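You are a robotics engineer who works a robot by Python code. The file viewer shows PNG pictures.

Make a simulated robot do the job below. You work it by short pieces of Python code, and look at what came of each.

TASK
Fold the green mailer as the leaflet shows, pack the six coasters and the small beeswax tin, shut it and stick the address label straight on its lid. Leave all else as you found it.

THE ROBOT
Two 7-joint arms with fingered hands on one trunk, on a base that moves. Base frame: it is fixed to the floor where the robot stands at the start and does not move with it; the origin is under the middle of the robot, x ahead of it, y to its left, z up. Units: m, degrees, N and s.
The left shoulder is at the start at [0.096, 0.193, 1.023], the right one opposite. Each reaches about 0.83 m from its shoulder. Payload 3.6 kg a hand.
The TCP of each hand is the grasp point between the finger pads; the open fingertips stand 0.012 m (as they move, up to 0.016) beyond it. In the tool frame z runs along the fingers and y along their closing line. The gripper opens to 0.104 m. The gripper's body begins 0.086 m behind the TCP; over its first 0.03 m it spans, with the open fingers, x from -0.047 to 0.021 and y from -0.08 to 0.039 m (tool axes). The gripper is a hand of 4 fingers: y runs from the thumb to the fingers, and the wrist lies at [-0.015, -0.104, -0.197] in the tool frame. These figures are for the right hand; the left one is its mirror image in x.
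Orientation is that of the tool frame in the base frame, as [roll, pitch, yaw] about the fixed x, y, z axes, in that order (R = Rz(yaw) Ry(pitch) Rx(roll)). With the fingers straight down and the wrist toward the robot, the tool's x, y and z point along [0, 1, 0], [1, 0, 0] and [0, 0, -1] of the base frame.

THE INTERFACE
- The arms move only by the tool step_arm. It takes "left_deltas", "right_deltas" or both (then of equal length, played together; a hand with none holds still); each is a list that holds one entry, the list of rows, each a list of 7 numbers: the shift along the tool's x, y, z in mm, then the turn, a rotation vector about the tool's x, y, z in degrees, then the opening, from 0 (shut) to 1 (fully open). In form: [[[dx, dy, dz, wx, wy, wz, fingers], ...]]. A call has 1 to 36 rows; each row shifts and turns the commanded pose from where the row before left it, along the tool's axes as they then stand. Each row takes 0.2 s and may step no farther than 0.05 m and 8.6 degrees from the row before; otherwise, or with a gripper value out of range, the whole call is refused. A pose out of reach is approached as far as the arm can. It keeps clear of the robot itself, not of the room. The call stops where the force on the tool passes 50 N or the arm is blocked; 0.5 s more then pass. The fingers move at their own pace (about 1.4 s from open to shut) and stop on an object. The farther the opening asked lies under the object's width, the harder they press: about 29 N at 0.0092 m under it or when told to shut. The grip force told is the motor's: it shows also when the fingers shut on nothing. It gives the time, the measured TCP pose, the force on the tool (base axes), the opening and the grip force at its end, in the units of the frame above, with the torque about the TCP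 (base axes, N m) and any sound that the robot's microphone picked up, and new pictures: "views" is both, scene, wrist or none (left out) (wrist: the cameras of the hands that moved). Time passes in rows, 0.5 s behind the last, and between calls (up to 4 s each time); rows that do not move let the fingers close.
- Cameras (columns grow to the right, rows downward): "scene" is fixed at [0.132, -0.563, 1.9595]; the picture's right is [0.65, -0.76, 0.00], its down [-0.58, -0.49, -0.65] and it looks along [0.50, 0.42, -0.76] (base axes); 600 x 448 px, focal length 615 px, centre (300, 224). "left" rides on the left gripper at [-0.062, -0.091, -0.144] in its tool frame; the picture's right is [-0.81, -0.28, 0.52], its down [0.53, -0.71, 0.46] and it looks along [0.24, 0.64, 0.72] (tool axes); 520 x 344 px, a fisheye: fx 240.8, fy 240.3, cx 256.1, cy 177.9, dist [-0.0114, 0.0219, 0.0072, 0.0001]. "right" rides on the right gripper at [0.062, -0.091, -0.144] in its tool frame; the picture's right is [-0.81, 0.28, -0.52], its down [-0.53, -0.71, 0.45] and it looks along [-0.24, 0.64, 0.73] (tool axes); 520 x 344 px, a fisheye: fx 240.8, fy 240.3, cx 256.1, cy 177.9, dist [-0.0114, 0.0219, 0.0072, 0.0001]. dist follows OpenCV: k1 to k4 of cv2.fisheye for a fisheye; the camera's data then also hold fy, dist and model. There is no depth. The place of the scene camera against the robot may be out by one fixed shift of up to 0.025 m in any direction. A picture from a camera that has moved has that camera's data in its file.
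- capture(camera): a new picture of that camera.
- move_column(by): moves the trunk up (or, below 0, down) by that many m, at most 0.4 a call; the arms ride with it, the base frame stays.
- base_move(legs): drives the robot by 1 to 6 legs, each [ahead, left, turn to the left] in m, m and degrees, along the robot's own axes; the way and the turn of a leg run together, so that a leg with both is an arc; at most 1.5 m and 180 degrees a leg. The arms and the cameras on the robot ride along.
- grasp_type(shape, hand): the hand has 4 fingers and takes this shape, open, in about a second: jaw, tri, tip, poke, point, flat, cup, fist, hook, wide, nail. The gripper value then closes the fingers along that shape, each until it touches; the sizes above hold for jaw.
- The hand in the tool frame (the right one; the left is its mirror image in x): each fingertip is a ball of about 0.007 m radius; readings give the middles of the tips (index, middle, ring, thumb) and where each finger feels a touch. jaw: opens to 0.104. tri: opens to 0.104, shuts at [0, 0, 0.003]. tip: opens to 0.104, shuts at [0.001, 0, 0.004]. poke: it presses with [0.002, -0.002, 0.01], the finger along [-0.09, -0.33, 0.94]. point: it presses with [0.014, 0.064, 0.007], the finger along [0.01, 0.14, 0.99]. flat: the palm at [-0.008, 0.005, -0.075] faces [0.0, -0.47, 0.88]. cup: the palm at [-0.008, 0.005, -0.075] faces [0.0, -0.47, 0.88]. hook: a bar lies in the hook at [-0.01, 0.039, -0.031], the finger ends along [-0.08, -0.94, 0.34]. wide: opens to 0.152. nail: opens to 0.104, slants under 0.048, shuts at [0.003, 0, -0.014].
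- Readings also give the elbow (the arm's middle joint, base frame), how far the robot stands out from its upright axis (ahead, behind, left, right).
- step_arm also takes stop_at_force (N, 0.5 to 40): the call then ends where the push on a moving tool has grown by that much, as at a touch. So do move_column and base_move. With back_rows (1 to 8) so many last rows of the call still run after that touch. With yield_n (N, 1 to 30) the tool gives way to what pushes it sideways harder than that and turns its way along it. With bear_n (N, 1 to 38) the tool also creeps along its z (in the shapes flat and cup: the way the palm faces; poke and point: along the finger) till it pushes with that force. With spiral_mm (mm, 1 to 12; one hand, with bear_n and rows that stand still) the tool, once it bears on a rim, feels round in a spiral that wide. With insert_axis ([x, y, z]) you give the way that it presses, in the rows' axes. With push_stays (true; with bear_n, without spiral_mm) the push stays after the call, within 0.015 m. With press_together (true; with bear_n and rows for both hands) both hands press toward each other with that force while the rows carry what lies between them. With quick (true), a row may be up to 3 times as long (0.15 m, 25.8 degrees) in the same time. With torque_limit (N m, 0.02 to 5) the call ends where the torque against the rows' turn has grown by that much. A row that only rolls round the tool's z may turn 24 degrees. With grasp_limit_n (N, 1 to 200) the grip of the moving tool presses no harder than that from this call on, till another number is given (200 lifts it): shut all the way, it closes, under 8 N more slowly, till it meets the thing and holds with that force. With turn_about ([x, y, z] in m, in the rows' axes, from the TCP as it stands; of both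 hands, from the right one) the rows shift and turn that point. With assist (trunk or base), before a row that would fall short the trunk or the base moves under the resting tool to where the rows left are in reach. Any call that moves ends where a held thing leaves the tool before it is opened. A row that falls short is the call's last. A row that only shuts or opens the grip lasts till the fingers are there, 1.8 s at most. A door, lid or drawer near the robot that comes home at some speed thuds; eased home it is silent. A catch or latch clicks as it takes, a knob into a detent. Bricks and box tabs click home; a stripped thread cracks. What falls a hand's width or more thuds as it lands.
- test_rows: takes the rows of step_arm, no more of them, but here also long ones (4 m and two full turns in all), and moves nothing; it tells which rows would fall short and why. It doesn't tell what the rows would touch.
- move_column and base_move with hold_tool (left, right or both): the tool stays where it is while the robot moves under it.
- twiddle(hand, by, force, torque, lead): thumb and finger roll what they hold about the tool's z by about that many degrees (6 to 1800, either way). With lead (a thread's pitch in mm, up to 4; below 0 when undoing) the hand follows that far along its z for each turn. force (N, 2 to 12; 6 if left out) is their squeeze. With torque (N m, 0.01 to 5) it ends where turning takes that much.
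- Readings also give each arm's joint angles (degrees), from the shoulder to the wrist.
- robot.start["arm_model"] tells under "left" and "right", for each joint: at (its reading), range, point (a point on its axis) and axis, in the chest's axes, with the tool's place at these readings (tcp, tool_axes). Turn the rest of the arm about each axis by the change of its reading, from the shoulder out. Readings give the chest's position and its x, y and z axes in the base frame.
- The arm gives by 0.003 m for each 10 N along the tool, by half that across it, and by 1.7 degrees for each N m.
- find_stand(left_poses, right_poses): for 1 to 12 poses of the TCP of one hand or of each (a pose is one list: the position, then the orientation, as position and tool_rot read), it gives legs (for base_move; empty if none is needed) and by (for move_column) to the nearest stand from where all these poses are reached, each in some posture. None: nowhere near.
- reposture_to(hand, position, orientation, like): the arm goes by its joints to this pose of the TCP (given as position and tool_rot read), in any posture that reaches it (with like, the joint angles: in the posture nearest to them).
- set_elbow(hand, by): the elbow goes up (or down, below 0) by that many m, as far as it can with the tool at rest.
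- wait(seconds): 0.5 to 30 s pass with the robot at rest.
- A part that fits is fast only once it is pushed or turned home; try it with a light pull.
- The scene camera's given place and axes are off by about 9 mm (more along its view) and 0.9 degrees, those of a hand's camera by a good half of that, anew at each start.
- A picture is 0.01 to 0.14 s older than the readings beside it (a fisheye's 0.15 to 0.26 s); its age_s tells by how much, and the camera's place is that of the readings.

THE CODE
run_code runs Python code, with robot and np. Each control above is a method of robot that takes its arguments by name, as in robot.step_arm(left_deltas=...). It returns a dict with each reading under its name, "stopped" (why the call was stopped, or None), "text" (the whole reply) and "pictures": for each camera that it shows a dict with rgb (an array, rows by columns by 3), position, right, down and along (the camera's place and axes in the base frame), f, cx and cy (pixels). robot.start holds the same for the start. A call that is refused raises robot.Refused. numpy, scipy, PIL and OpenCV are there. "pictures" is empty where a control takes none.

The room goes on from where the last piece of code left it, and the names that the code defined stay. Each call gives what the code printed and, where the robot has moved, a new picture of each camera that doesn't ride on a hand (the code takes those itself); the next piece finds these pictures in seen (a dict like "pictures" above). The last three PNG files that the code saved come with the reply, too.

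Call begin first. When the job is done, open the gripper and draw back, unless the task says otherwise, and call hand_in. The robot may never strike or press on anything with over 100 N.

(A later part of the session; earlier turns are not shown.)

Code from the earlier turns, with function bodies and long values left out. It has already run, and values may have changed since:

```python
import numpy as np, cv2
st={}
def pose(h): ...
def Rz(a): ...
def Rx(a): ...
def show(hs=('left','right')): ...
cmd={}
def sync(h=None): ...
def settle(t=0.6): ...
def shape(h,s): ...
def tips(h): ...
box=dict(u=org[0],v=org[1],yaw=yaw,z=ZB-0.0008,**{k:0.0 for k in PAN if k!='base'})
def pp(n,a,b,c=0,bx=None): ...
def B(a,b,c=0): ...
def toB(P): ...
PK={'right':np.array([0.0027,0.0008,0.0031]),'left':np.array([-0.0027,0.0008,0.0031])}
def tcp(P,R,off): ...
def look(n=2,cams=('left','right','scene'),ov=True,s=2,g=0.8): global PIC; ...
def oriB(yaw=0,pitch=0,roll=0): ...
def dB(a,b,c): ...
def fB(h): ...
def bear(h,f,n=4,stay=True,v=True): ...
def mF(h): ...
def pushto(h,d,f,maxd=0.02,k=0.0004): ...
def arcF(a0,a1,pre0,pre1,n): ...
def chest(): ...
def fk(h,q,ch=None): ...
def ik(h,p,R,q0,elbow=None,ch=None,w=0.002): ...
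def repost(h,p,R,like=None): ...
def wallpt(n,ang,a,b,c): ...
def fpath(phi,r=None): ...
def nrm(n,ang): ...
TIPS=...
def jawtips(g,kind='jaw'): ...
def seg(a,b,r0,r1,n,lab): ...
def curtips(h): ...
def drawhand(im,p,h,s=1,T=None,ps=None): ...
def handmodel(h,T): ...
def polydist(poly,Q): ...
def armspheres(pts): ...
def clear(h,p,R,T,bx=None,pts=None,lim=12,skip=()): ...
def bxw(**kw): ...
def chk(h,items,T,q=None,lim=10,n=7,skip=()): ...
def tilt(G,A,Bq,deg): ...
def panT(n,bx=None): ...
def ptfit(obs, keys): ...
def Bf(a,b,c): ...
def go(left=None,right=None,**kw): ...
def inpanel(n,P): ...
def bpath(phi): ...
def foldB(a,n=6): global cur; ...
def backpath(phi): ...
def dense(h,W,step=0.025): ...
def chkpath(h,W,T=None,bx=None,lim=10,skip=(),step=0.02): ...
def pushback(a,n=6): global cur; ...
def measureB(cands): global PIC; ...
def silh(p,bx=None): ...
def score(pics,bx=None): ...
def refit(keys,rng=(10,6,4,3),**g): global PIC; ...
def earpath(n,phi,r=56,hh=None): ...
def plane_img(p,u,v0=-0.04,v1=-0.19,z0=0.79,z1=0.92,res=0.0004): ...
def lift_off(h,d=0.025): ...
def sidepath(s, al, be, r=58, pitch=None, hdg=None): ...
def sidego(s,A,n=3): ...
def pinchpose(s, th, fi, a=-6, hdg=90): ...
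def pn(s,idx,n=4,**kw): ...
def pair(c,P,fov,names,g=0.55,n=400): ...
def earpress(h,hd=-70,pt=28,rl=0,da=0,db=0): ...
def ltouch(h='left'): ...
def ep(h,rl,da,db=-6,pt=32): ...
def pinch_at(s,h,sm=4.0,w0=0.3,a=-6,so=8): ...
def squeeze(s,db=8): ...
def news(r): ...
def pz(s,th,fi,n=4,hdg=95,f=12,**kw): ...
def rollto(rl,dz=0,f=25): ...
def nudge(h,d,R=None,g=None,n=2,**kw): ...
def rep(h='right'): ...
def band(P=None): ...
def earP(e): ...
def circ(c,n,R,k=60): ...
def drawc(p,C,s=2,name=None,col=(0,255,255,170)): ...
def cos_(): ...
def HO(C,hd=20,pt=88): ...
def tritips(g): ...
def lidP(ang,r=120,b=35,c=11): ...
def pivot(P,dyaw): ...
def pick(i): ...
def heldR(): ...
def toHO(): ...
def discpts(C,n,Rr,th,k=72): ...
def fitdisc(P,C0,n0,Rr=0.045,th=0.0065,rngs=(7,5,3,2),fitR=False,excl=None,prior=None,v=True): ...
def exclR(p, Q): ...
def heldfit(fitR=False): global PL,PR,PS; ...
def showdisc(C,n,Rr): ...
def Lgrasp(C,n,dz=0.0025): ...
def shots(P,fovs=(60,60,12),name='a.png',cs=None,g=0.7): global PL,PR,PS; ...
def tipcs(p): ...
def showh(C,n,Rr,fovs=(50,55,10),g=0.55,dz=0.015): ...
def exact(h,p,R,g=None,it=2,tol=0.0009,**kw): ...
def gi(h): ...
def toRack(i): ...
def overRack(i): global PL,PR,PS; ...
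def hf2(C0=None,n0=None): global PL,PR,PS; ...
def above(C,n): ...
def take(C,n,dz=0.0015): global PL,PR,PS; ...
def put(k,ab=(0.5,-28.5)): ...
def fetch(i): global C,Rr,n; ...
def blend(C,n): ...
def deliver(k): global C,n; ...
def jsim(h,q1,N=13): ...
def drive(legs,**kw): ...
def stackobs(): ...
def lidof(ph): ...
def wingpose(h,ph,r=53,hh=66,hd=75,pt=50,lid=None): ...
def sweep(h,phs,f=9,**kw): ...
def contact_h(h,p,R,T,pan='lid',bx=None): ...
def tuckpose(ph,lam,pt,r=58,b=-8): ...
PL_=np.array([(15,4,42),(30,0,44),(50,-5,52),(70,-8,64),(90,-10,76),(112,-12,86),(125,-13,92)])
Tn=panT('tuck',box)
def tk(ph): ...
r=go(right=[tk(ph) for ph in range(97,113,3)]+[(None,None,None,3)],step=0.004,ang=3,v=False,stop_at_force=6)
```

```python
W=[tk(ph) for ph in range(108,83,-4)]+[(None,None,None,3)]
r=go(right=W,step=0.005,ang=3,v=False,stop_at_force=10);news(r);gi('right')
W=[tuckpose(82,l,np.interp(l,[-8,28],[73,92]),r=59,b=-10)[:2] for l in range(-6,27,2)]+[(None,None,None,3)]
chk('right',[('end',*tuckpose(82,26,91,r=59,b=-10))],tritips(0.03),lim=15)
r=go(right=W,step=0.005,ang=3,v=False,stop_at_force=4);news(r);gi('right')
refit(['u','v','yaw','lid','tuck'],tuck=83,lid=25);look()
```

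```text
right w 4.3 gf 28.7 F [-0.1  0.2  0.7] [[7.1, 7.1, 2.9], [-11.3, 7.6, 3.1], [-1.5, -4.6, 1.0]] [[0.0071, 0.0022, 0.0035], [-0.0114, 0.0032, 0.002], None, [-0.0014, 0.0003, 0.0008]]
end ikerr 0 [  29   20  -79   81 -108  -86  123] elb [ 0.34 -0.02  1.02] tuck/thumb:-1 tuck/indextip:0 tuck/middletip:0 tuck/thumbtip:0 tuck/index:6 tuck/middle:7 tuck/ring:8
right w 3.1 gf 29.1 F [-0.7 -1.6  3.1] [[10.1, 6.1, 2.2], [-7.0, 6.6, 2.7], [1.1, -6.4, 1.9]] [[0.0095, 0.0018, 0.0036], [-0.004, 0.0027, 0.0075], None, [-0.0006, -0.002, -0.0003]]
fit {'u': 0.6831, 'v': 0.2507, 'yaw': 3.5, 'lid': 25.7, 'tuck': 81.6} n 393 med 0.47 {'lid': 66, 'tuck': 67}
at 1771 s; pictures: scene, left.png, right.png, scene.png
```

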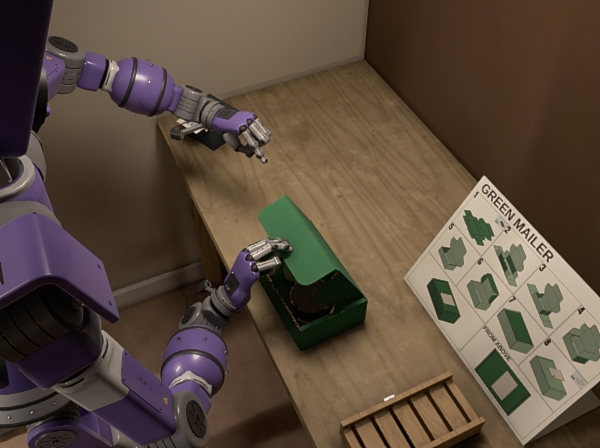

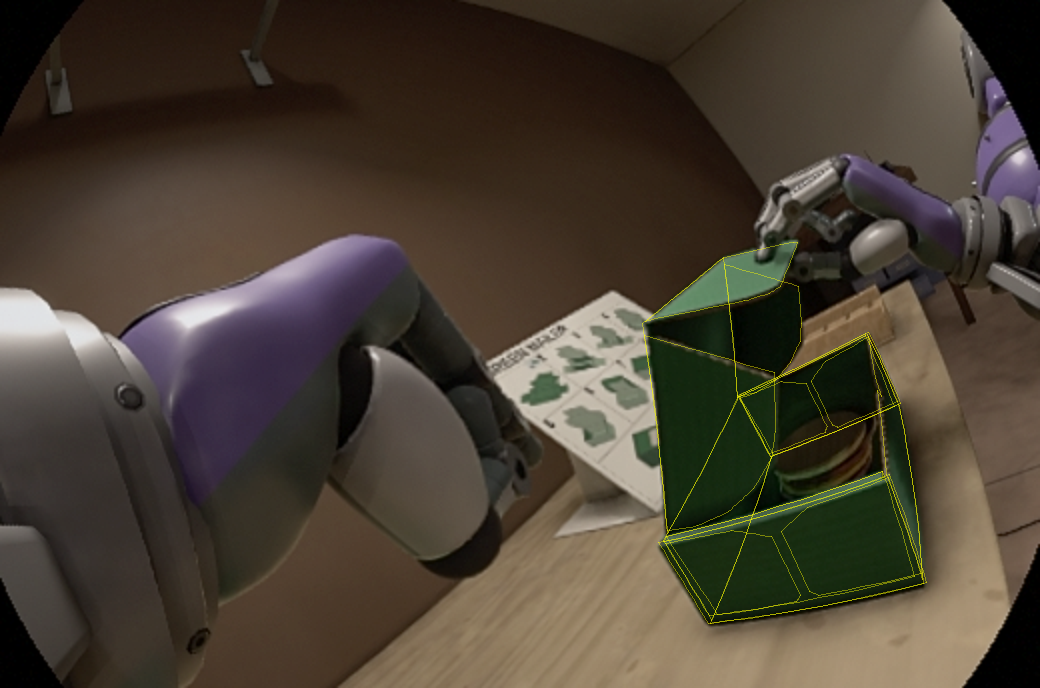

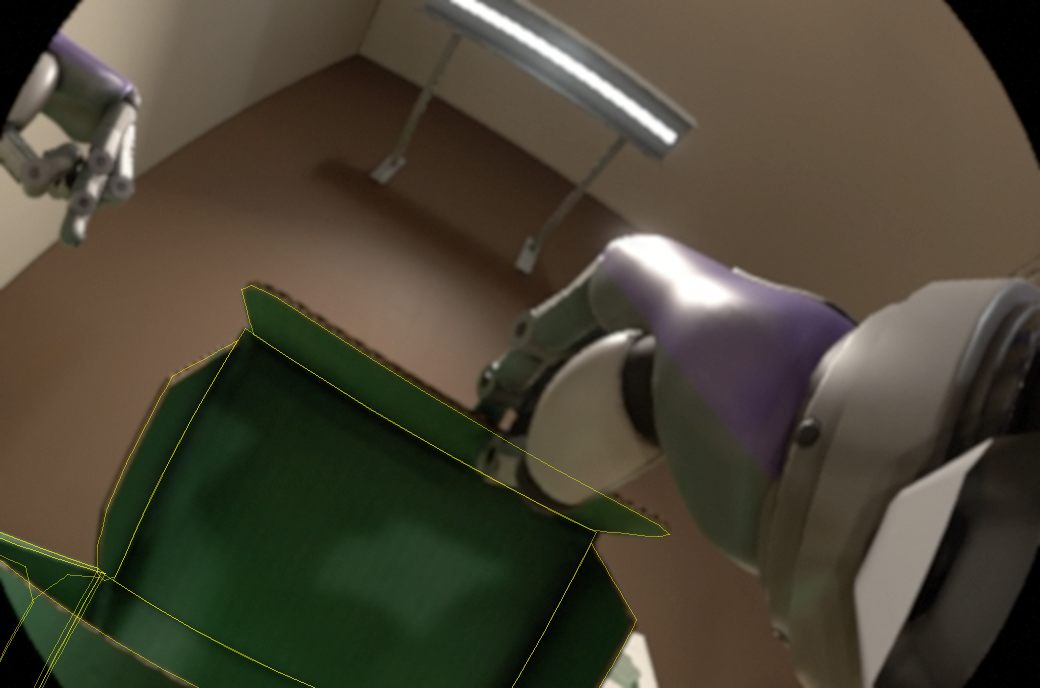

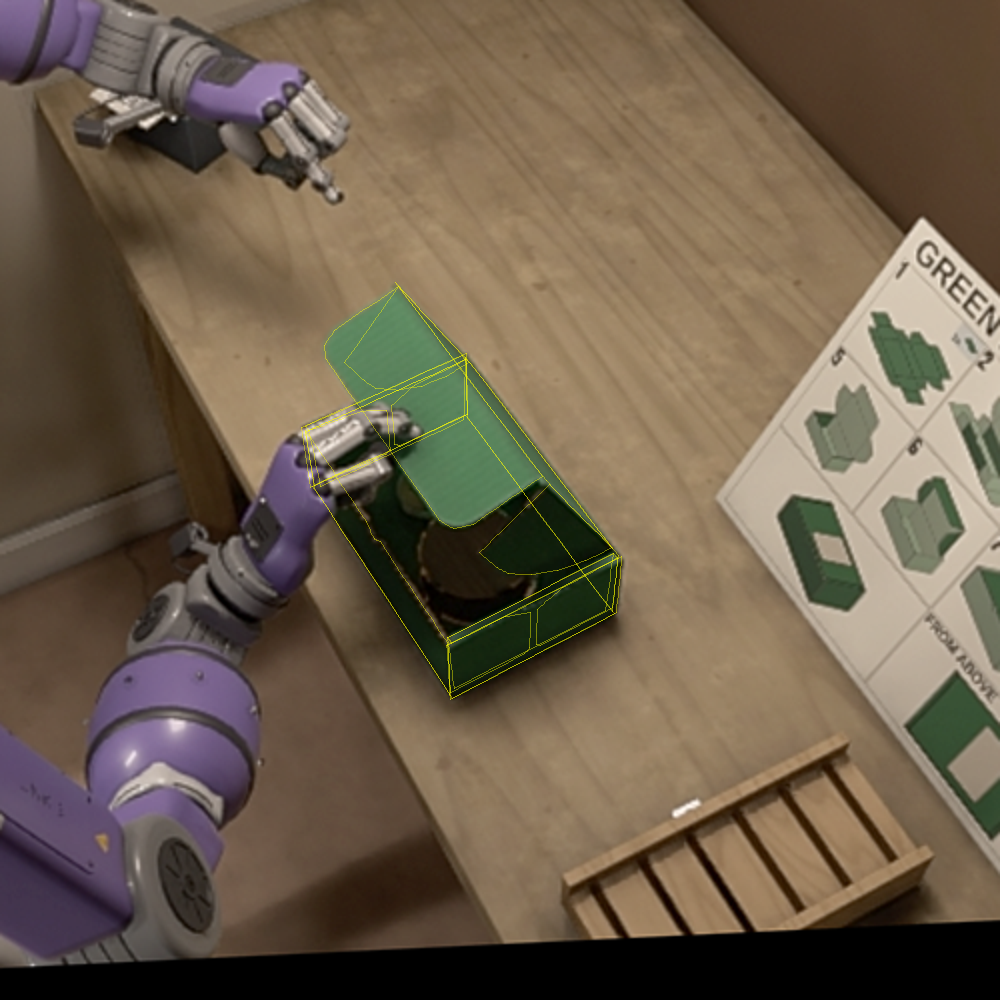

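```python
def lidpose(lam,hh=120,b=45,c=-8.5,hd=-70,pt=45,ph=80):
    bx=bxw(lid=lam,tuck=ph);R=oriB(hd,pt)
    return tcp(pp('lid',157.5+hh,b,c,bx),R,PK['left']),R,bx
for hd,pt in ((-70,45),(-80,45),(-85,35)):
    chk('left',[((hd,pt,l),*lidpose(l,hd=hd,pt=pt)) for l in (26,45,62,90)],TIPS['poke'],lim=10)
```

```text
(-70, 45, 26) ikerr 0 [ 68  47 -89  83   8  29  55] elb [0.43 0.65 1.19] lid/thumb:-11 wL/thenar:-10 wL/thumb:-8 lid/thenar:-3 tuck/thenar:-3 tuck/thumb:-2 lid/indextip:0
(-70, 45, 45) ikerr 0 [ 62  49 -86  89   9  27  50] elb [0.4  0.66 1.17] lid/thenar:-11 lid/thumb:-11 wL/thenar:-8 tuck/thenar:-7 wL/thumb:-6 tuck/thumb:-5 lid/indextip:0
(-70, 45, 62) ikerr 0 [ 56  49 -84  89   9  27  45] elb [0.39 0.66 1.15] lid/thenar:-8 lid/thumb:-6 tuck/thenar:-5 wL/thenar:-5 tuck/thumb:-4 wL/thumb:-3 lid/indextip:0
(-70, 45, 90) ikerr 0 [ 48  45 -82  82  10  32  38] elb [0.38 0.64 1.12] lid/indextip:0 lid/thumb:2 iL/thenar:5 tL/thenar:5 lid/thenar:6 wL/thenar:6 F/thenar:7
(-80, 45, 26) ikerr 0 [ 72  42 -92  72   2  45  62] elb [0.45 0.63 1.19] lid/thumb:-10 lid/thenar:-9 wL/thenar:-9 wL/thumb:-7 lid/indextip:0 tuck/thenar:2 lid/index:3
(-80, 45, 45) ikerr 0 [ 68  45 -92  79   2  41  57] elb [0.43 0.64 1.18] lid/thenar:-6 lid/thumb:-6 wL/thenar:-6 wL/thumb:-4 lid/indextip:0 tuck/thenar:2 tuck/thumb:3
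(-80, 45, 62) ikerr 0 [ 63  46 -91  80   3  40  53] elb [0.42 0.65 1.17] lid/thenar:-2 lid/thumb:-2 wL/thenar:-2 lid/indextip:0 wL/thumb:0 tuck/thenar:4 tuck/thumb:5
(-80, 45, 90) ikerr 0 [ 56  42 -89  73   4  44  46] elb [0.41 0.63 1.13] lid/indextip:0 lid/thumb:2 iL/thenar:5 tL/thenar:5 lid/thenar:6 sL/thenar:6 wL/thenar:6
(-85, 35, 26) ikerr 0 [  82   40 -101   71   -6   44   72] elb [0.47 0.62 1.22] lid/thumb:-3 lid/thenar:-2 wL/thenar:-2 lid/indextip:0 wL/thumb:0 tuck/thenar:1 tuck/thumb:2
(-85, 35, 45) ikerr 0 [  78   43 -101   79   -7   39   69] elb [0.45 0.64 1.21] lid/indextip:0 lid/thumb:1 lid/index:5 lid/thenar:5 wL/thenar:5 wL/thumb:7 tuck/thenar:8
(-85, 35, 62) ikerr 0 [  74   45 -100   81   -6   37   64] elb [0.44 0.64 1.2 ] lid/indextip:0 lid/thumb:4 lid/index:7
(-85, 35, 90) ikerr 0 [ 66  42 -98  76  -5  39  57] elb [0.43 0.63 1.17] lid/indextip:0 lid/thumb:7 lid/index:8
at 1771 s; pictures: none, as the robot has not moved
```

```python
def lidpose(lam,hh=122,b=60,c=-8.5,hd=-80,pt=20,ro=0,ph=80):
    bx=bxw(lid=lam,tuck=ph);R=oriB(hd,pt,ro)
    return tcp(pp('lid',157.5+hh,b,c,bx),R,PK['left']),R,bx
for hd,pt,ro,b in ((-80,20,0,65),(-85,25,-10,70),(-75,20,-12,70)):
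    chk('left',[((hd,pt,ro,l),*lidpose(l,hd=hd,pt=pt,ro=ro,b=b)) for l in (24,45,62,90)],TIPS['poke'],lim=12)
```

```text
(-80, 20, 0, 24) ikerr 0 [  99   40 -120   81  -10   31   85] elb [0.48 0.62 1.29] lid/thumb:-2 tuck/thumb:-1 lid/indextip:0 lid/index:3 wL/thumb:4 tuck/index:10 lid/thenar:11
(-80, 20, 0, 45) ikerr 0 [  97   44 -121   90  -11   25   83] elb [0.47 0.64 1.28] lid/indextip:0 lid/index:5 lid/thumb:5 tuck/thumb:7 wL/thumb:11
(-80, 20, 0, 62) ikerr 0 [  92   45 -120   93  -11   21   80] elb [0.46 0.65 1.26] lid/indextip:0 lid/index:7 lid/thumb:9
(-80, 20, 0, 90) ikerr 0 [  81   44 -115   89  -11   20   72] elb [0.45 0.64 1.22] lid/indextip:0 lid/index:8
(-85, 25, -10, 24) ikerr 0 [  90   37 -110   65  -12   51   89] elb [0.49 0.61 1.25] lid/indextip:0 lid/thumb:1 lid/index:4 wL/thumb:4 tuck/thumb:5
(-85, 25, -10, 45) ikerr 0 [  88   42 -110   76  -13   44   87] elb [0.47 0.63 1.25] lid/indextip:0 lid/index:6 lid/thumb:7 wL/thumb:10 tuck/thumb:11
(-85, 25, -10, 62) ikerr 0 [  84   43 -110   79  -13   41   84] elb [0.46 0.64 1.23] lid/indextip:0 lid/index:7 lid/thumb:10
(-85, 25, -10, 90) ikerr 0 [  76   41 -108   75  -12   40   77] elb [0.45 0.63 1.2 ] lid/indextip:0 lid/index:8
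(-75, 20, -12, 24) ikerr 0 [  97   39 -119   75   -8   38   96] elb [0.48 0.62 1.28] lid/thumb:-1 lid/indextip:0 tuck/thumb:1 wL/thumb:3 lid/index:5
(-75, 20, -12, 45) ikerr 0 [  95   43 -120   84   -9   31   93] elb [0.47 0.64 1.28] lid/indextip:0 lid/thumb:6 lid/index:7 tuck/thumb:8 wL/thumb:10
(-75, 20, -12, 62) ikerr 0 [  91   44 -119   88  -10   27   90] elb [0.46 0.64 1.26] lid/indextip:0 lid/index:8 lid/thumb:10
(-75, 20, -12, 90) ikerr 0 [  81   43 -115   84   -9   27   83] elb [0.45 0.64 1.22] lid/indextip:0 lid/index:8
at 1771 s; pictures: none, as the robot has not moved
```

```python
LP=dict(hd=-85,pt=25,ro=-10,b=70)
p1,R1,_=lidpose(26,c=-35,**LP)
WL=[(p1+dB(0,110,20),R1),(p1,R1),(None,None,None,2)]
chkpath('left',WL,T=TIPS['poke'],lim=25)
r=go(left=WL,step=0.02,ang=5,v=False);news(r);show(['left'])
r=go(left=[lidpose(26,c=-8,**LP)[:2],(None,None,None,3)],step=0.004,v=False,stop_at_force=3);news(r);print(fB('left'),r.get('left_touch'),fB('right'))
r=go(right=[(None,None,0.35,4),(None,None,None,3)],v=False);news(r)
pr,Rr_=cmd['right']
r=go(right=[(pr+dB(-45,0,-4),None),(None,None,None,2)],step=0.008,v=False,stop_at_force=3);news(r)
r=go(left=[(None,None,None,3)],v=False);print(mF('left'),r.get('left_touch'))
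refit(['u','v','yaw','lid','tuck'],tuck=78,lid=25);look()
```

```text
n 12 ikerr 0 elb v 0.59..0.71 [  87   34 -102   58  -18   56   93] []
left p [0.7357 0.3254 1.0099] z [-0.09 -0.44 -0.89] y [ 0.21 -0.88  0.42] F [ 0.3  1.  -0.1] w 0.0 gf 0.1 elb [0.49 0.6  1.24] q [  86   34 -100   58  -20   56   94]
[0.1 0.  0.7] None [-1.3 -1.7  2.9]
[0.8678 0.5577 0.39  ] [[-0.007, -0.001, 0.006], None, None, None]
fit {'u': 0.6843, 'v': 0.2544, 'yaw': 3.3, 'lid': 24.9, 'tuck': 77.7} n 338 med 0.47 {'lid': 67, 'tuck': 62}
at 1785 s; pictures: scene, left.png, right.png, scene.png
```

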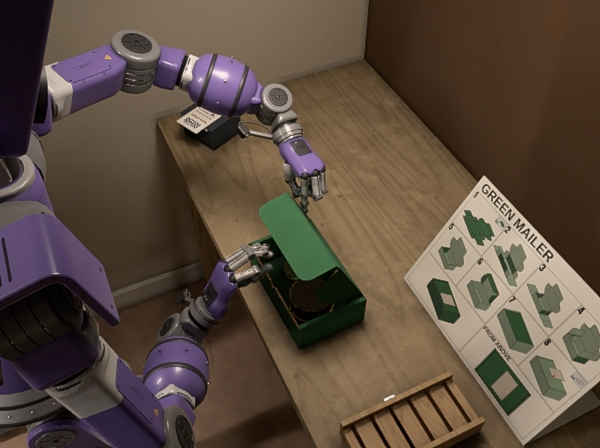

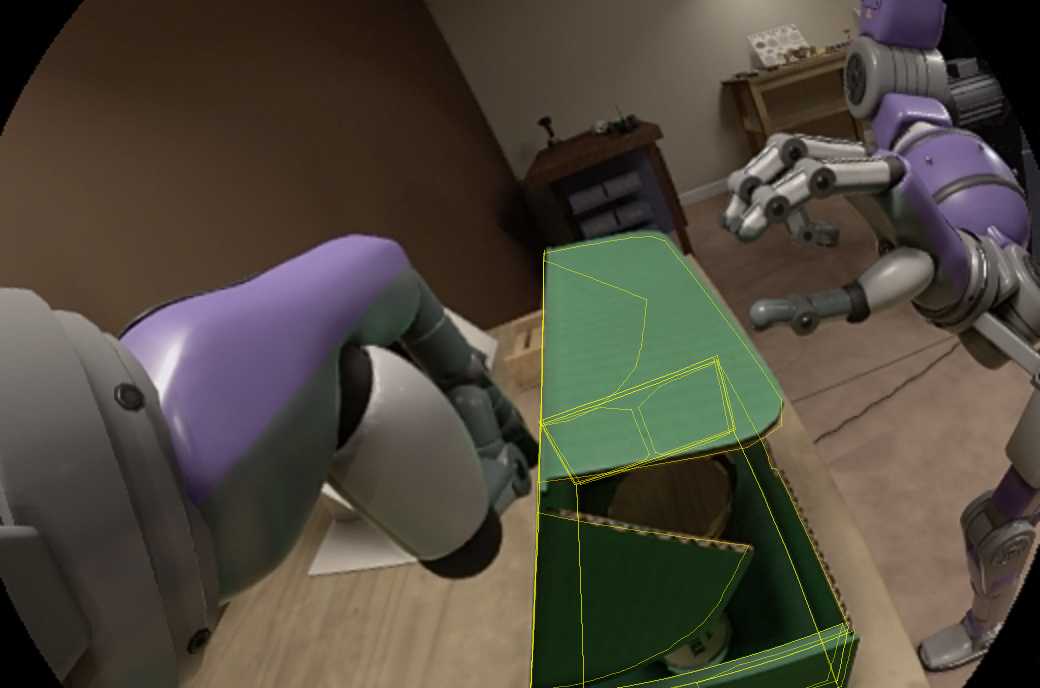

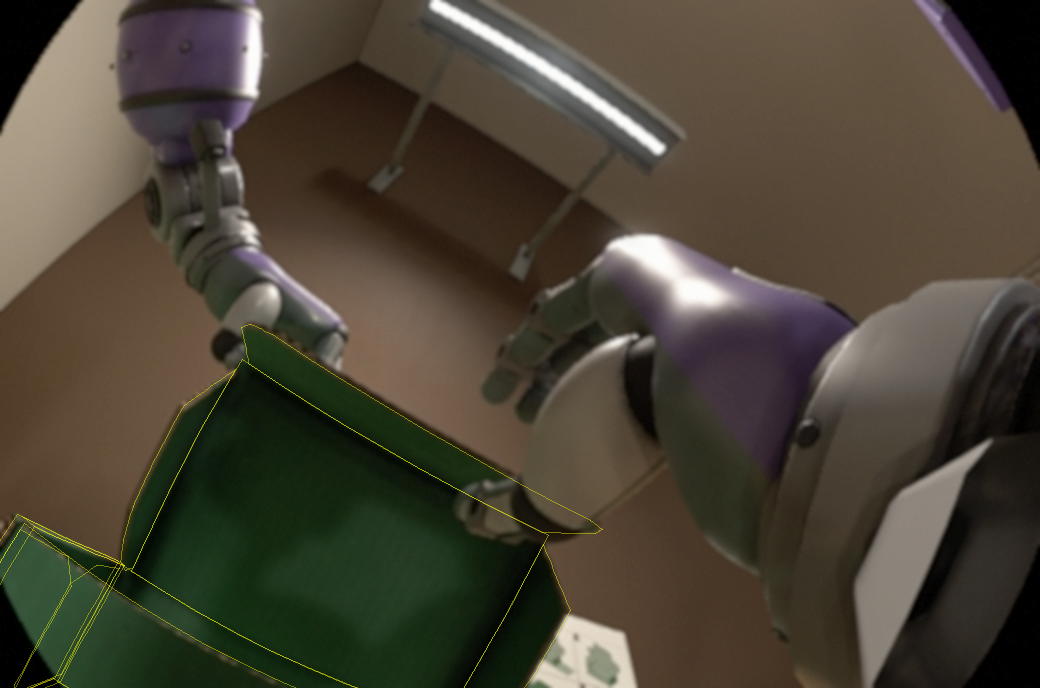

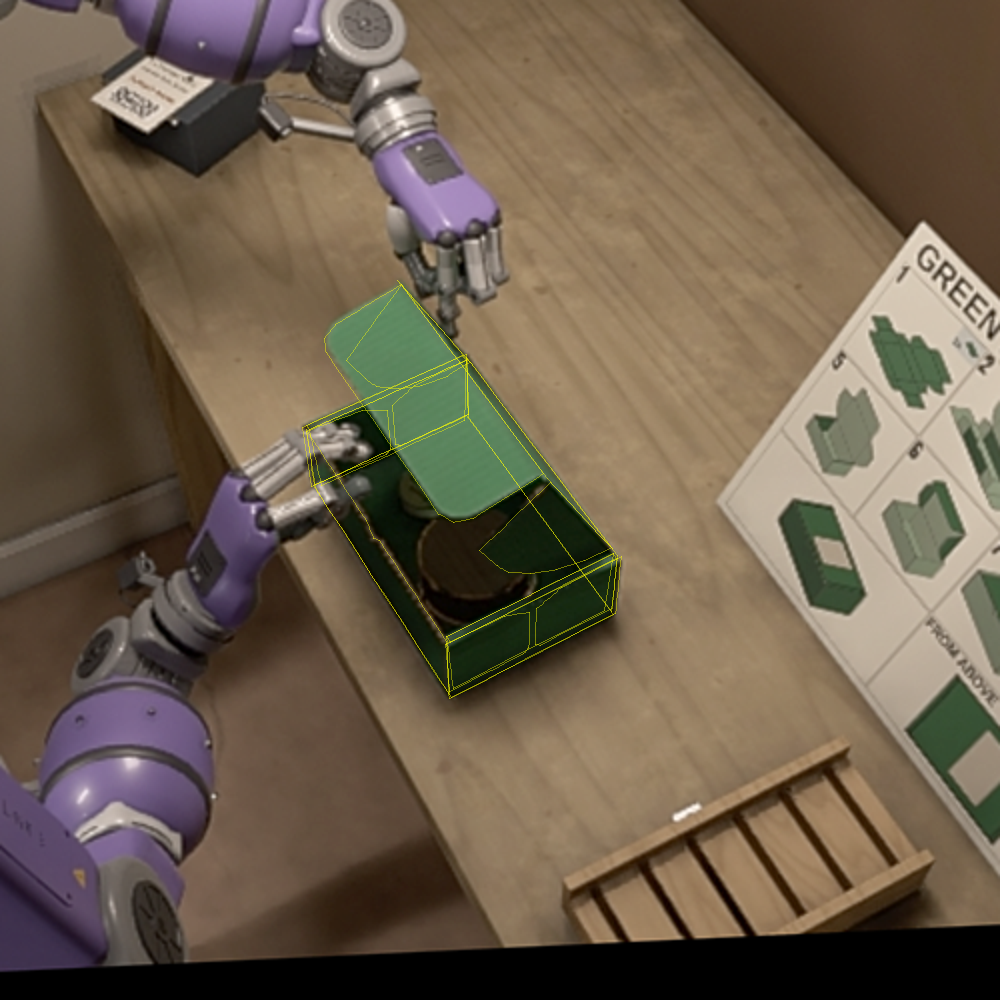

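```python
def span(lam,ph,s=40,r=55,b=0,back=0,dg=0,off=7.5):
    bx=bxw(lid=lam,tuck=ph)
    F=pp('lid',306-s,b,-off,bx);T=pp('tuck',306+r,b,-off,bx)
    y=(F-T);d=np.linalg.norm(y);y/=d;x=Rz(box['yaw'])@np.array([0,1.,0]);z=np.cross(x,y);R=np.column_stack([x,y,z])
    g=(d*1000/2-7.5)/52+dg
    return (F+T)/2-z*(0.003+back/1000),R,float(np.clip(g,0,1)),bx
for l,ph in ((45,78),(47,92),(50,107),(60,107),(66,107)):
    p,R,g,bx=span(l,ph);print(toB(p).round(),'pitch %.0f g %.2f'%(np.degrees(np.arcsin(R[2,1])),g),'tip',toB(pp('tuck',383,0,0,bx)).round())
    chk('right',[('',p,R,bx)],tritips(g),q=np.array([40,20,-40,110,0,-70,30.]),lim=10)
WRr=[(B(-120,-10,215),oriB(0,70),0.6),(B(-95,-5,265),oriB(0,35),0.9),(B(-70,0,275),oriB(0,10),0.9),(None,None,None,2)]
chkpath('right',WRr,T=tritips(0.9),lim=20);r=go(right=WRr,test=True)
```

```text
[-37.   0. 166.] pitch 0 g 0.66 tip [-94.   0. 145.]
 ikerr 0 [ 34   8 -42 111  -1 -95  40] elb [0.38 0.03 1.03] lid/indextip:-2 lid/middletip:-2 tuck/thumbtip:0 lid/ring:1 tuck/ring:1 lid/index:5 lid/middle:6
[-37.  -0. 157.] pitch 11 g 0.60 tip [-83.  -0. 125.]
 ikerr 0 [ 27  11 -45 115 -12 -84  43] elb [0.34 0.02 1.02] lid/middletip:-2 lid/ring:-2 tuck/ring:-2 lid/indextip:-1 tuck/thumbtip:0 lid/index:5 lid/middle:5
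[-35.  -0. 146.] pitch 23 g 0.53 tip [-68.  -0. 106.]
 ikerr 0 [ 20  13 -48 115 -27 -70  50] elb [0.3  0.01 1.01] tuck/ring:-5 lid/ring:-3 lid/middletip:-2 lid/indextip:-1 tuck/thumbtip:0 lid/index:4 lid/middle:5
[-45.  -0. 126.] pitch 33 g 0.53 tip [-70.  -0.  81.]
 ikerr 0 [ 14  16 -51 111 -44 -60  63] elb [ 0.27 -0.01  1.  ] tuck/ring:-5 lid/ring:-3 lid/middletip:-2 lid/indextip:-1 tuck/thumbtip:0 lid/index:4 lid/middle:5
[-49.  -0. 113.] pitch 39 g 0.53 tip [-69.  -0.  65.]
 ikerr 0 [ 15  19 -57 107 -56 -58  76] elb [ 0.28 -0.02  1.01] tuck/ring:-5 lid/ring:-3 lid/middletip:-2 lid/indextip:-1 tuck/thumbtip:0 F/thumbtip:4 lid/index:4
n 12 ikerr 0 elb v -0.07..0.04 [  40    8  -45  130   -5 -111   41] []
every row is in reach
right fingertips at the last pose, as now bent (base frame): [[0.69, -0.027, 1.078], [0.684, -0.044, 1.078], [0.639, -0.043, 1.13], [0.64, -0.017, 1.07]]
at 1785 s; pictures: scene
```

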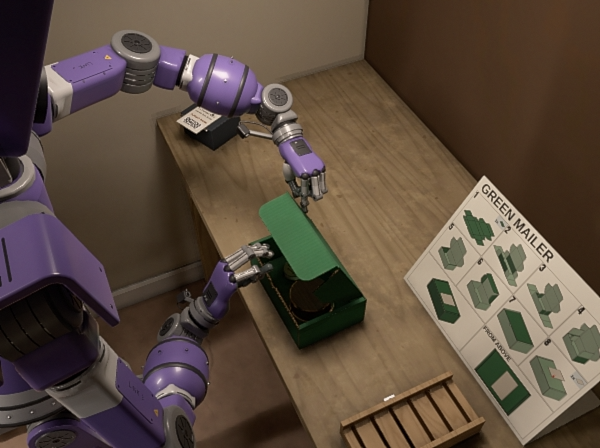

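```python
r=go(right=WRr[:2]+[(B(-70,0,272),oriB(0,16),0.9),(None,None,None,2)],step=0.02,ang=6,v=False);news(r)
shape('right','jaw');settle();sync('right')
for l,ph in ((45,78),(50,107),(66,107)):
    p,R,g,bx=span(l,ph);chk('right',[('',p,R,bx)],jawtips(g),lim=10)
r=go(left=[lidpose(l,c=-8,**LP)[:2] for l in range(28,47,2)]+[(None,None,None,3)],step=0.005,v=False,stop_at_force=4);news(r);print(mF('left') if 'left_mean force' in r else fB('left'),r.get('left_touch'))
refit(['u','v','yaw','lid','tuck'],tuck=78,lid=45);look()
```

```text
ikerr 0 [ 33   7 -41 111  -2 -95  39] elb [0.37 0.04 1.03] lid/indextip:-2 lid/middletip:-2 tuck/thumbtip:0 lid/ringtip:2 lid/index:5 lid/middle:6 tuck/thumb:6
 ikerr 0 [ 24  17 -53 114 -26 -73  55] elb [ 0.32 -0.01  1.02] lid/middletip:-2 lid/indextip:-1 tuck/thumbtip:0 lid/ringtip:1 lid/index:4 lid/middle:5 tuck/thumb:5
 ikerr 0 [ 23  23 -67 106 -52 -65  83] elb [ 0.31 -0.04  1.02] lid/middletip:-2 lid/indextip:-1 tuck/thumbtip:0 lid/ringtip:1 F/thumbtip:4 lid/index:4 lid/middle:5
[ 0.8129 -0.2419  1.55  ] [[-0.0065, -0.0032, 0.0066], None, None, None]
fit {'u': 0.6786, 'v': 0.2573, 'yaw': 4.0, 'lid': 41.5, 'tuck': 73.4} n 362 med 0.45 {'lid': 49, 'tuck': 60}
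at 1799 s; pictures: scene, left.png, right.png, scene.png
```

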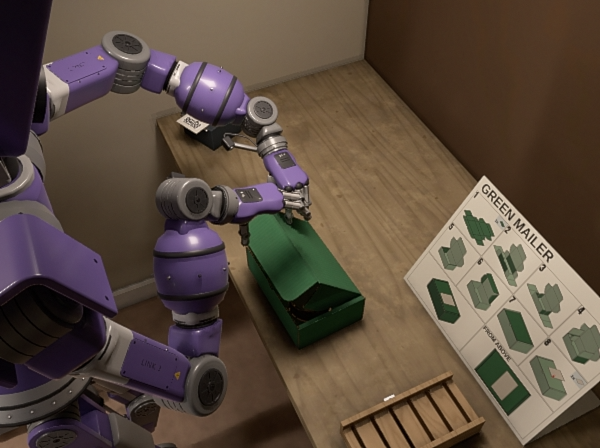

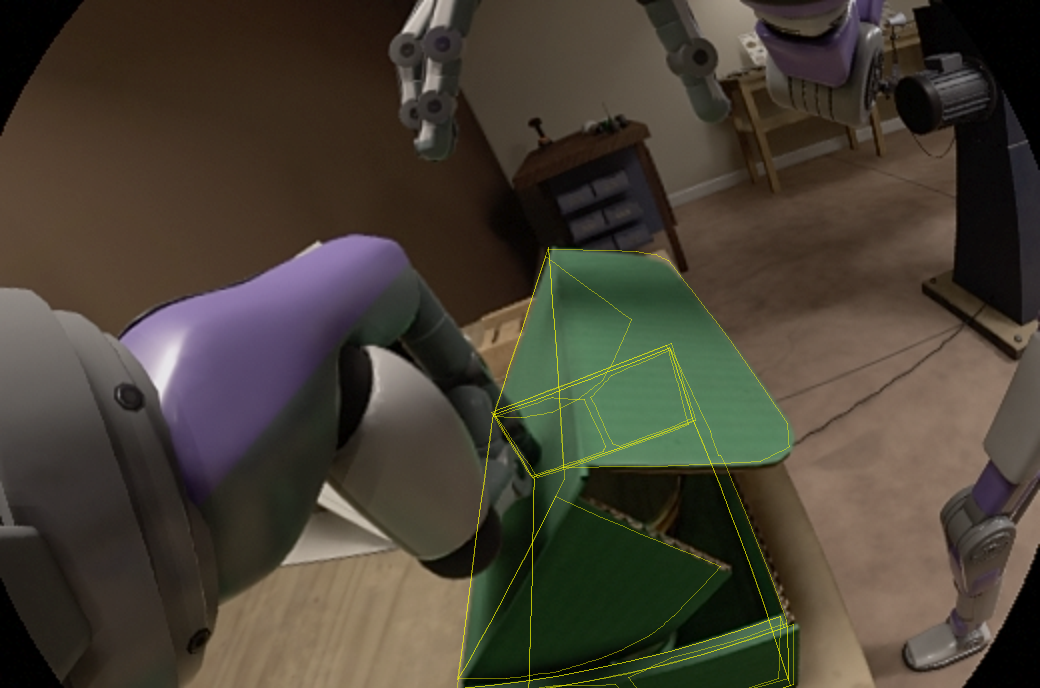

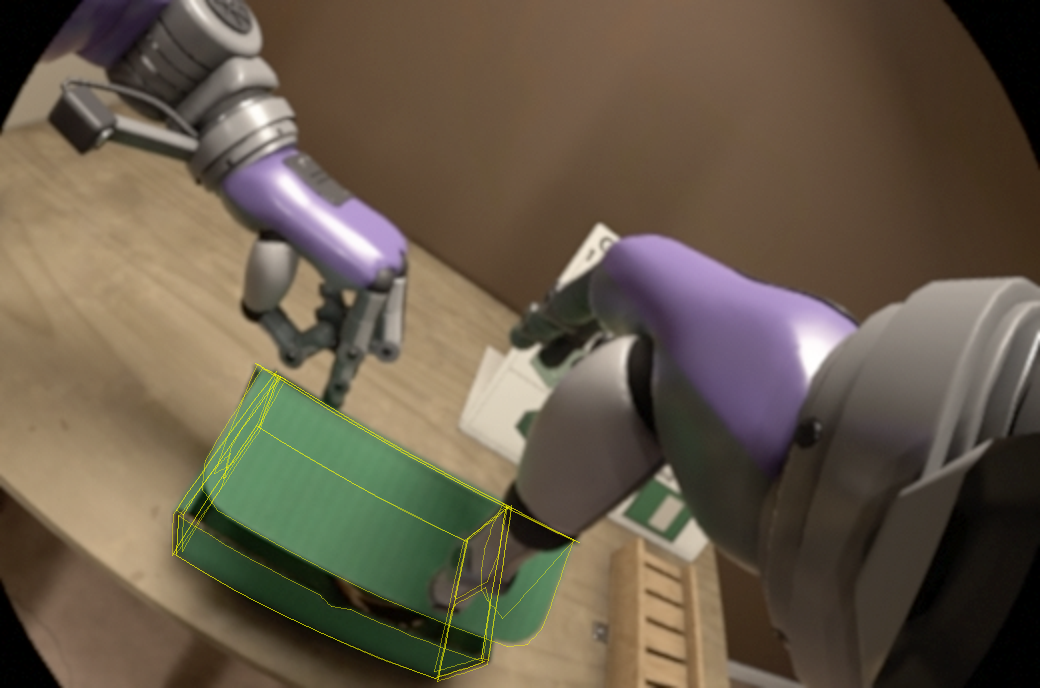

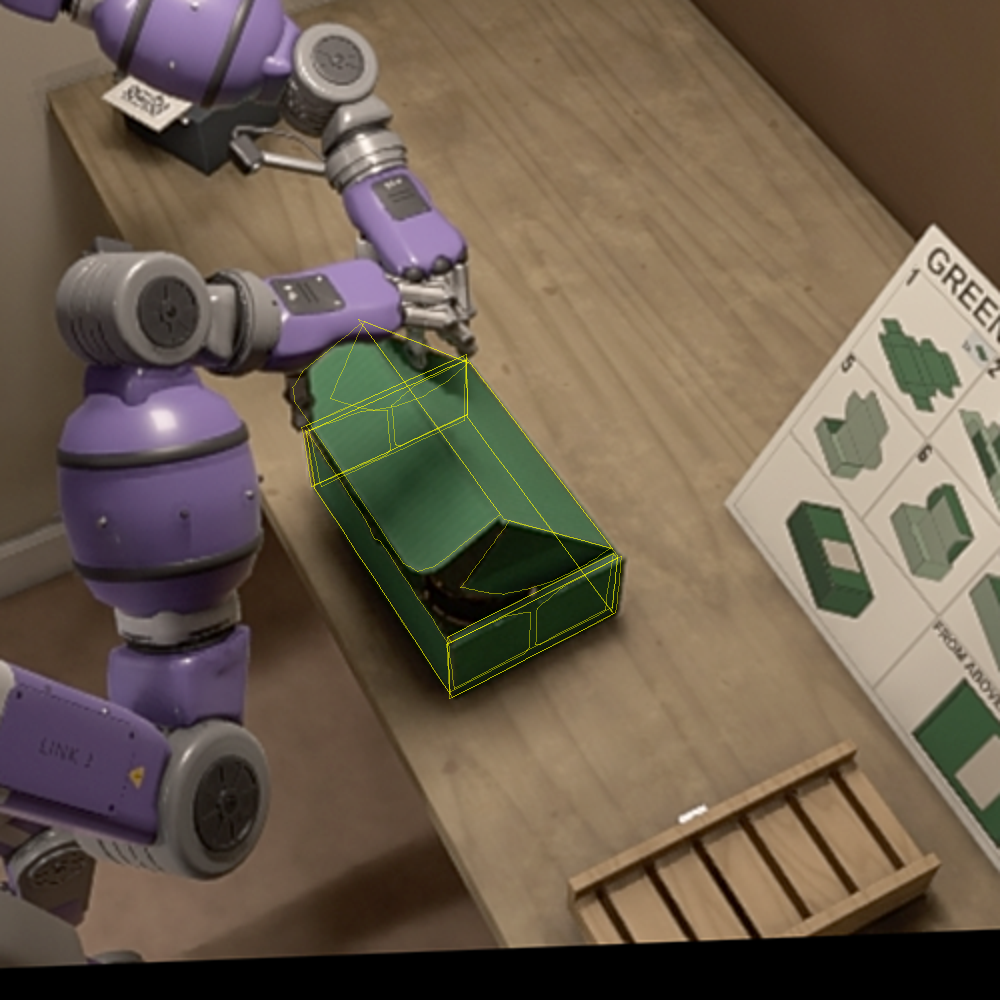

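```python
def span2(lam,ph,**kw): return span(lam,ph,b=-8,**kw)
p,R,g,bx=span2(44,62)
print(g);p1=p-R[:,2]*0.04
W=[(p1,R,g),(None,None,None,2)]
chkpath('right',W+[(p,R)],T=jawtips(g),lim=12)
r=go(right=W,step=0.015,v=False);news(r)
r=go(right=[(p,R),(None,None,None,3)],step=0.004,v=False,stop_at_force=3);news(r);gi('right');print(fB('left'),r.get('left_touch'))
refit(['u','v','yaw','lid','tuck'],tuck=77,lid=44);look()
```

```text
0.7162553478772421
n 8 ikerr 0 elb v 0.04..0.07 [  37    3  -36  107    5 -104   34] [(-7, 7, 'lid/middletip'), (-6, 7, 'lid/indextip'), (-3, 7, 'lid/ringtip'), (1, 7, 'lid/index'), (1, 7, 'lid/middle'), (4, 7, 'lid/ring'), (6, 7, 'tuck/thumbtip'), (12, 7, 'tuck/thumb')]
right w 74.3 gf 0.1 F [0.4 0.4 1.4] [[5.3, 44.5, 3.4], [-10.9, 43.4, 3.6], [-0.7, -45.2, 2.5]] [[0.0061, 0.0403, 0.0088], [-0.0117, 0.0416, 0.0092], None, None]
[-0.5 -0.2  0.3] [[-0.0076, -0.0067, 0.0079], None, None, None]
fit {'u': 0.6775, 'v': 0.2562, 'yaw': 4.7, 'lid': 43.7, 'tuck': 75.0} n 193 med 0.33 {'lid': 28, 'tuck': 38}
at 1807 s; pictures: scene, left.png, right.png, scene.png
```

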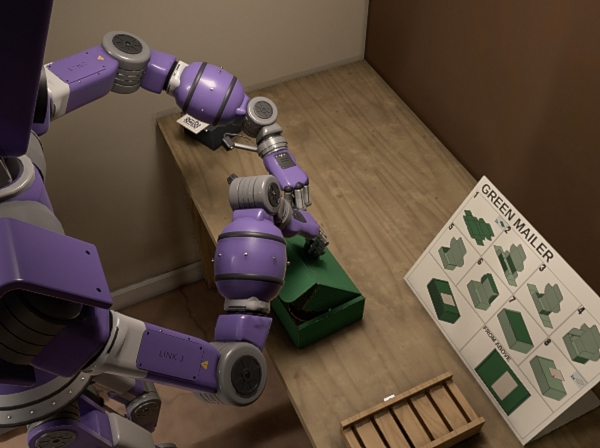

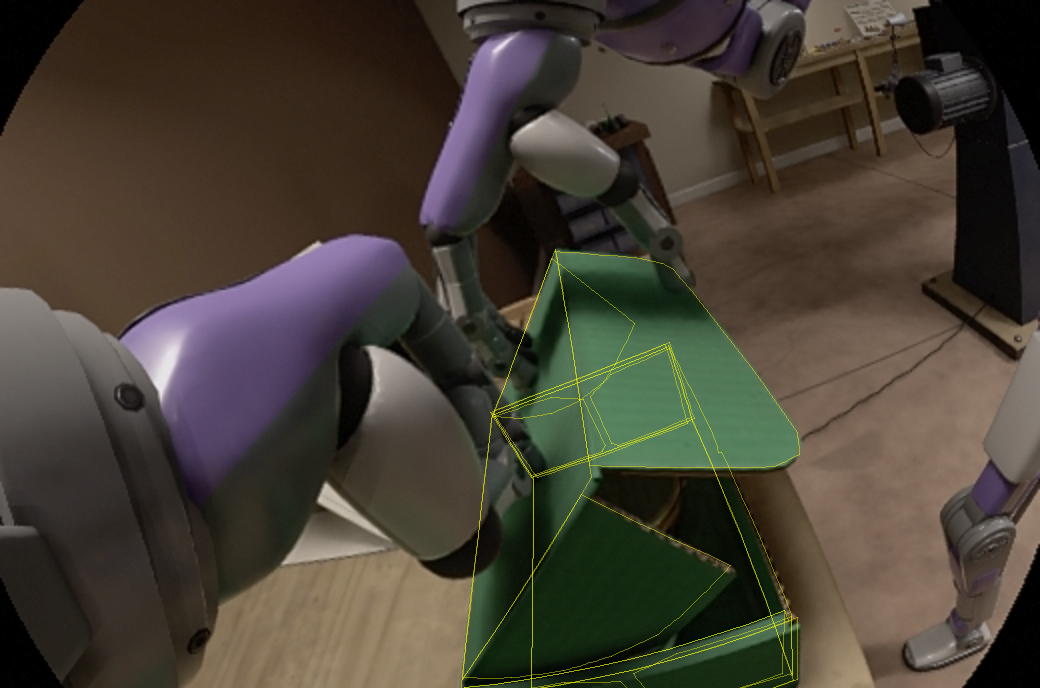

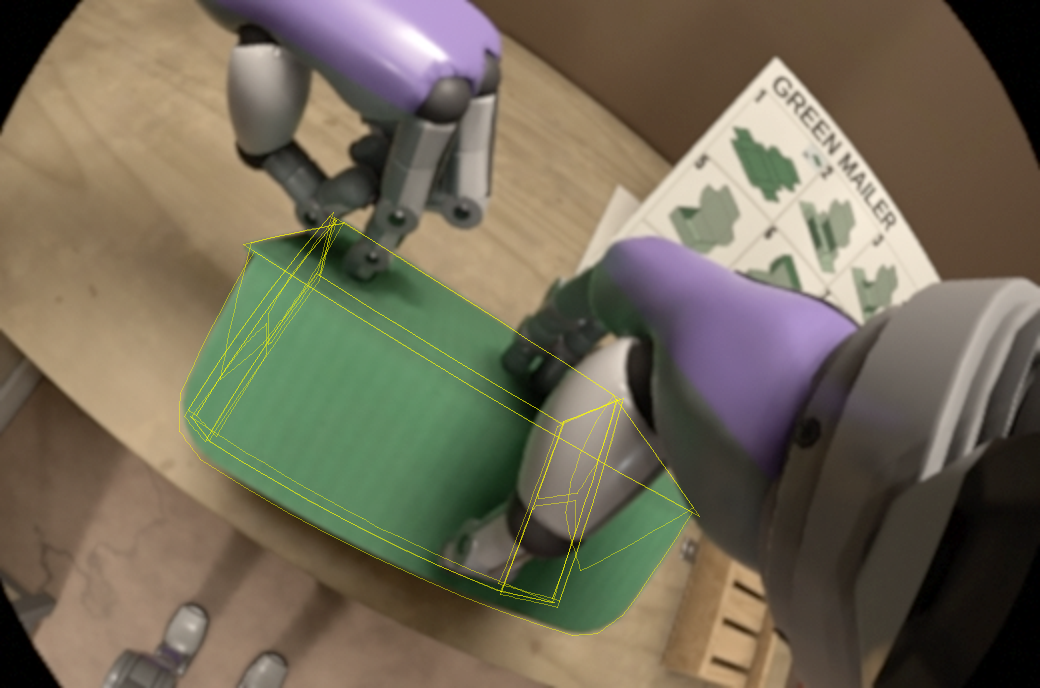

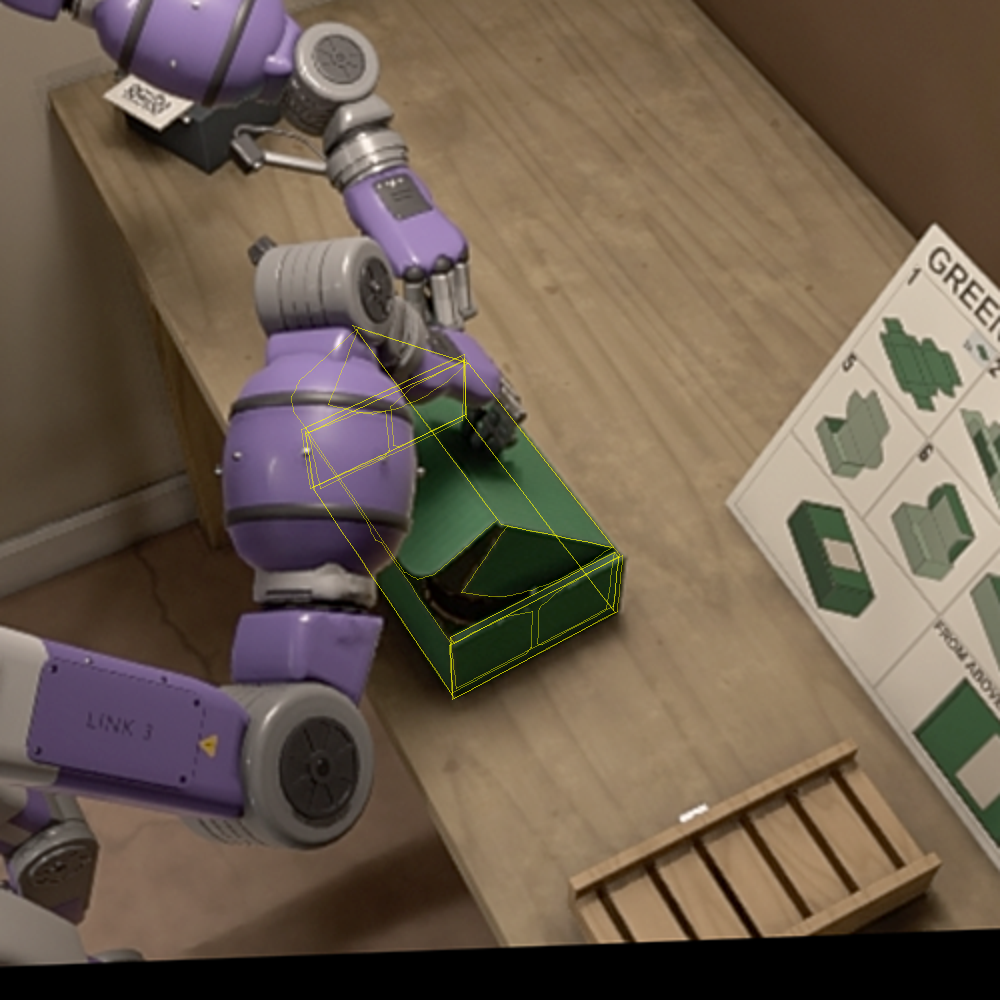

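```python
for hd,pt,ro,c in ((-90,30,0,60),(-88,20,-8,62),(-85,15,-10,62),(-90,40,-5,62),(-75,5,-8,62)):
    R=oriB(hd,pt,ro);chk('left',[((hd,pt,ro),tcp(B(85,-3,c),R,PK['left']),R,box)],TIPS['poke'],lim=14)
```

```text
(-90, 30, 0) ikerr 17 [ 68   6 -92  11 -16  65  63] elb [0.49 0.45 1.14] B/thumb:-5 lid/thumb:-5 B/thenar:-4 lid/thenar:-4 B/index:-1 lid/index:-1 B/indextip:1
(-88, 20, -8) ikerr 17 [ 71   4 -98  11 -22  63  78] elb [0.5  0.44 1.16] B/thumb:-3 lid/thumb:-3 B/index:1 B/indextip:1 lid/index:2 lid/thenar:8 B/thenar:9
(-85, 15, -10) ikerr 14 [  73    3 -101   11  -24   61   85] elb [0.5  0.43 1.16] B/thumb:-4 lid/thumb:-4 B/indextip:1 B/index:2 lid/index:3 lid/thenar:11 B/thenar:13
(-90, 40, -5) ikerr 31 [ 65   7 -87  11 -12  68  62] elb [0.49 0.45 1.13] B/thenar:-6 lid/thenar:-5 B/thumb:-4 lid/thumb:-3 B/index:1 B/indextip:1 lid/index:1
(-75, 5, -8) ikerr 0 [  77    6 -110   25  -29   49  102] elb [0.51 0.45 1.18] B/thumb:-5 lid/thumb:-5 B/indextip:1 B/index:2 lid/index:5 lid/thenar:11 lid/indextip:13
at 1807 s; pictures: none, as the robot has not moved
```

```python
print(TIPS['point'])
PT=np.array(TIPS['point'][0])*[-1,1,1]/1000
for hd,pt,ro,c in ((-85,0,-5,55),(-80,5,-10,55),(-90,10,-5,55)):
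    R=oriB(hd,pt,ro);chk('left',[((hd,pt,ro),tcp(B(85,-3,c),R,PT),R,box)],TIPS['point'],lim=14)
```

```text
[[12.6, 58.9, 3.3], [-9.5, -6.6, -57.1], [-25.5, -10.1, -62.9], [17.1, 31.6, -26.5]]
(-85, 0, -5) ikerr 4 [  76    4 -110   11  -32   62   89] elb [0.51 0.44 1.18] B/thumb:-7 lid/thumb:-6 B/thumbtip:-3 lid/thumbtip:-3 B/index:1 B/indextip:1 lid/index:3
(-80, 5, -10) ikerr 6 [  74    6 -106   11  -28   62   91] elb [0.51 0.45 1.17] B/thumb:-10 lid/thumb:-8 B/thumbtip:-5 lid/thumbtip:-5 B/indextip:1 B/index:2 lid/thenar:4
(-90, 10, -5) ikerr 18 [  73    6 -103   11  -28   63   78] elb [0.5  0.45 1.16] B/thumb:-3 B/thumbtip:-2 lid/thumbtip:-2 lid/thumb:-1 B/indextip:1 B/index:2 lid/index:3
at 1807 s; pictures: none, as the robot has not moved
```

```python
r=go(left=[(cmd['left'][0]+dB(35,20,25),None),(None,None,None,2)],step=0.008,v=False);news(r)
print(pose('right')[0])
drive([[0.05,0,0]],hold_tool='both')
r=go(right=[(None,None,None,2)],v=False);gi('right')
for hd,pt,ro,c in ((-88,20,-15,68),(-90,15,-18,66),(-95,20,-12,66)):
    R=oriB(hd,pt,ro);chk('left',[((hd,pt,ro),tcp(B(84,-3,c),R,PK['left']),R,box)],TIPS['poke'],lim=14)
```

```text
[0.6433 0.246  0.9781]
[0.2607 0.2524] [0.3419, 0.1216, -24.1] [0.506, 0.26, 0.479, 0.327]
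left p [0.7097 0.3483 1.0004] z [-0.09 -0.44 -0.89] y [ 0.2  -0.89  0.42] F [-0.2 -0.4  0.1] w 0.0 gf 0.2 elb [0.49 0.66 1.25] q [  86   49 -103   82  -22   46   94]
right p [0.6438 0.2465 0.9785] z [-0.17 -0.01 -0.99] y [ 0.98  0.07 -0.17] F [0.5 0.2 1.4] w 0.0753 gf 0.0 elb [ 0.46 -0.01  1.06] q [  44   16  -52  117   18 -106   54]
right w 75.2 gf 0.0 F [0.1 0.3 1.1] [[5.4, 45.2, 3.5], [-11.3, 45.6, 3.4], [-0.7, -45.2, 2.5]] [[0.006, 0.042, 0.0089], [-0.0107, 0.0411, 0.0091], None, None]
(-88, 20, -15) ikerr 0 [  72    9 -102   21  -19   66   85] elb [0.55 0.46 1.16] B/thumb:-1 lid/thumb:-1 B/indextip:0 B/index:1 lid/index:2 lid/indextip:7
(-90, 15, -18) ikerr 7 [  72    3 -104   11  -23   71   88] elb [0.55 0.43 1.16] B/indextip:0 B/index:1 B/thumb:1 lid/thumb:1 lid/index:3 lid/indextip:9
(-95, 20, -12) ikerr 6 [  71    4 -102   11  -21   73   78] elb [0.55 0.44 1.16] B/index:0 B/indextip:0 B/thumb:0 lid/thumb:0 lid/index:1 lid/indextip:9
at 1812 s; pictures: scene
```

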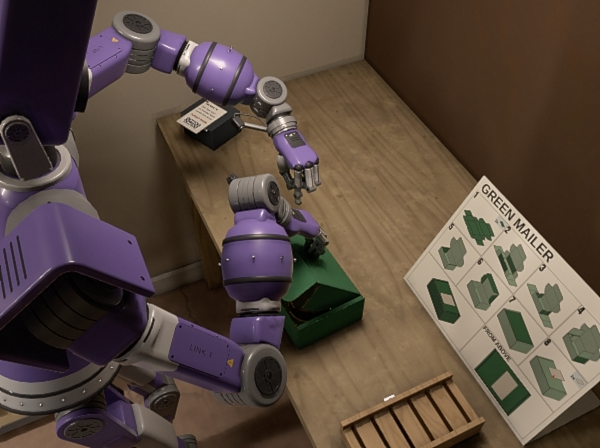

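```python
R=oriB(-86,20,-12);pb=tcp(B(85,-3,62),R,PK['left'])
W=[(B(92,50,165),R),(pb+dB(12,10,35),R),(pb+dB(10,0,0),R),(None,None,None,2)]
chkpath('left',W,T=TIPS['poke'],lim=14);r=go(left=W,test=True)
if 'every row' in r['text']:
    r=go(left=W,step=0.012,v=False,stop_at_force=3);news(r)
    for i in range(7):
        r=nudge('left',(-2,0,0),n=1);t=r.get('left_touch')
        if t: break
    print(i,t,fB('left'),toB(tips('left')[0]))
refit(['u','v','yaw','lid','tuck'],tuck=77,lid=44);look()
```

```text
n 12 ikerr 0 elb v 0.47..0.65 [  71    9 -101   22  -19   62   83] [(7, 9, 'B/thumb'), (7, 9, 'lid/thumb'), (11, 9, 'B/indextip'), (12, 8, 'lid/indextip'), (12, 9, 'B/index'), (13, 8, 'lid/index')]
every row is in reach
left fingertips at the last pose, as now bent (base frame): [[0.813, -0.081, 0.863], [0.838, -0.068, 0.906], [0.856, -0.067, 0.909], [0.821, -0.066, 0.904]]
5 [[-0.0095, 0.0004, 0.0044], None, None, None] [0.4 0.8 0.8] [84.053  -2.1081 65.0832]
fit {'u': 0.6766, 'v': 0.2562, 'yaw': 4.3, 'lid': 42.8, 'tuck': 75.9} n 139 med 0.36 {'lid': 36, 'tuck': 20}
at 1827 s; pictures: scene, left.png, right.png, scene.png
```

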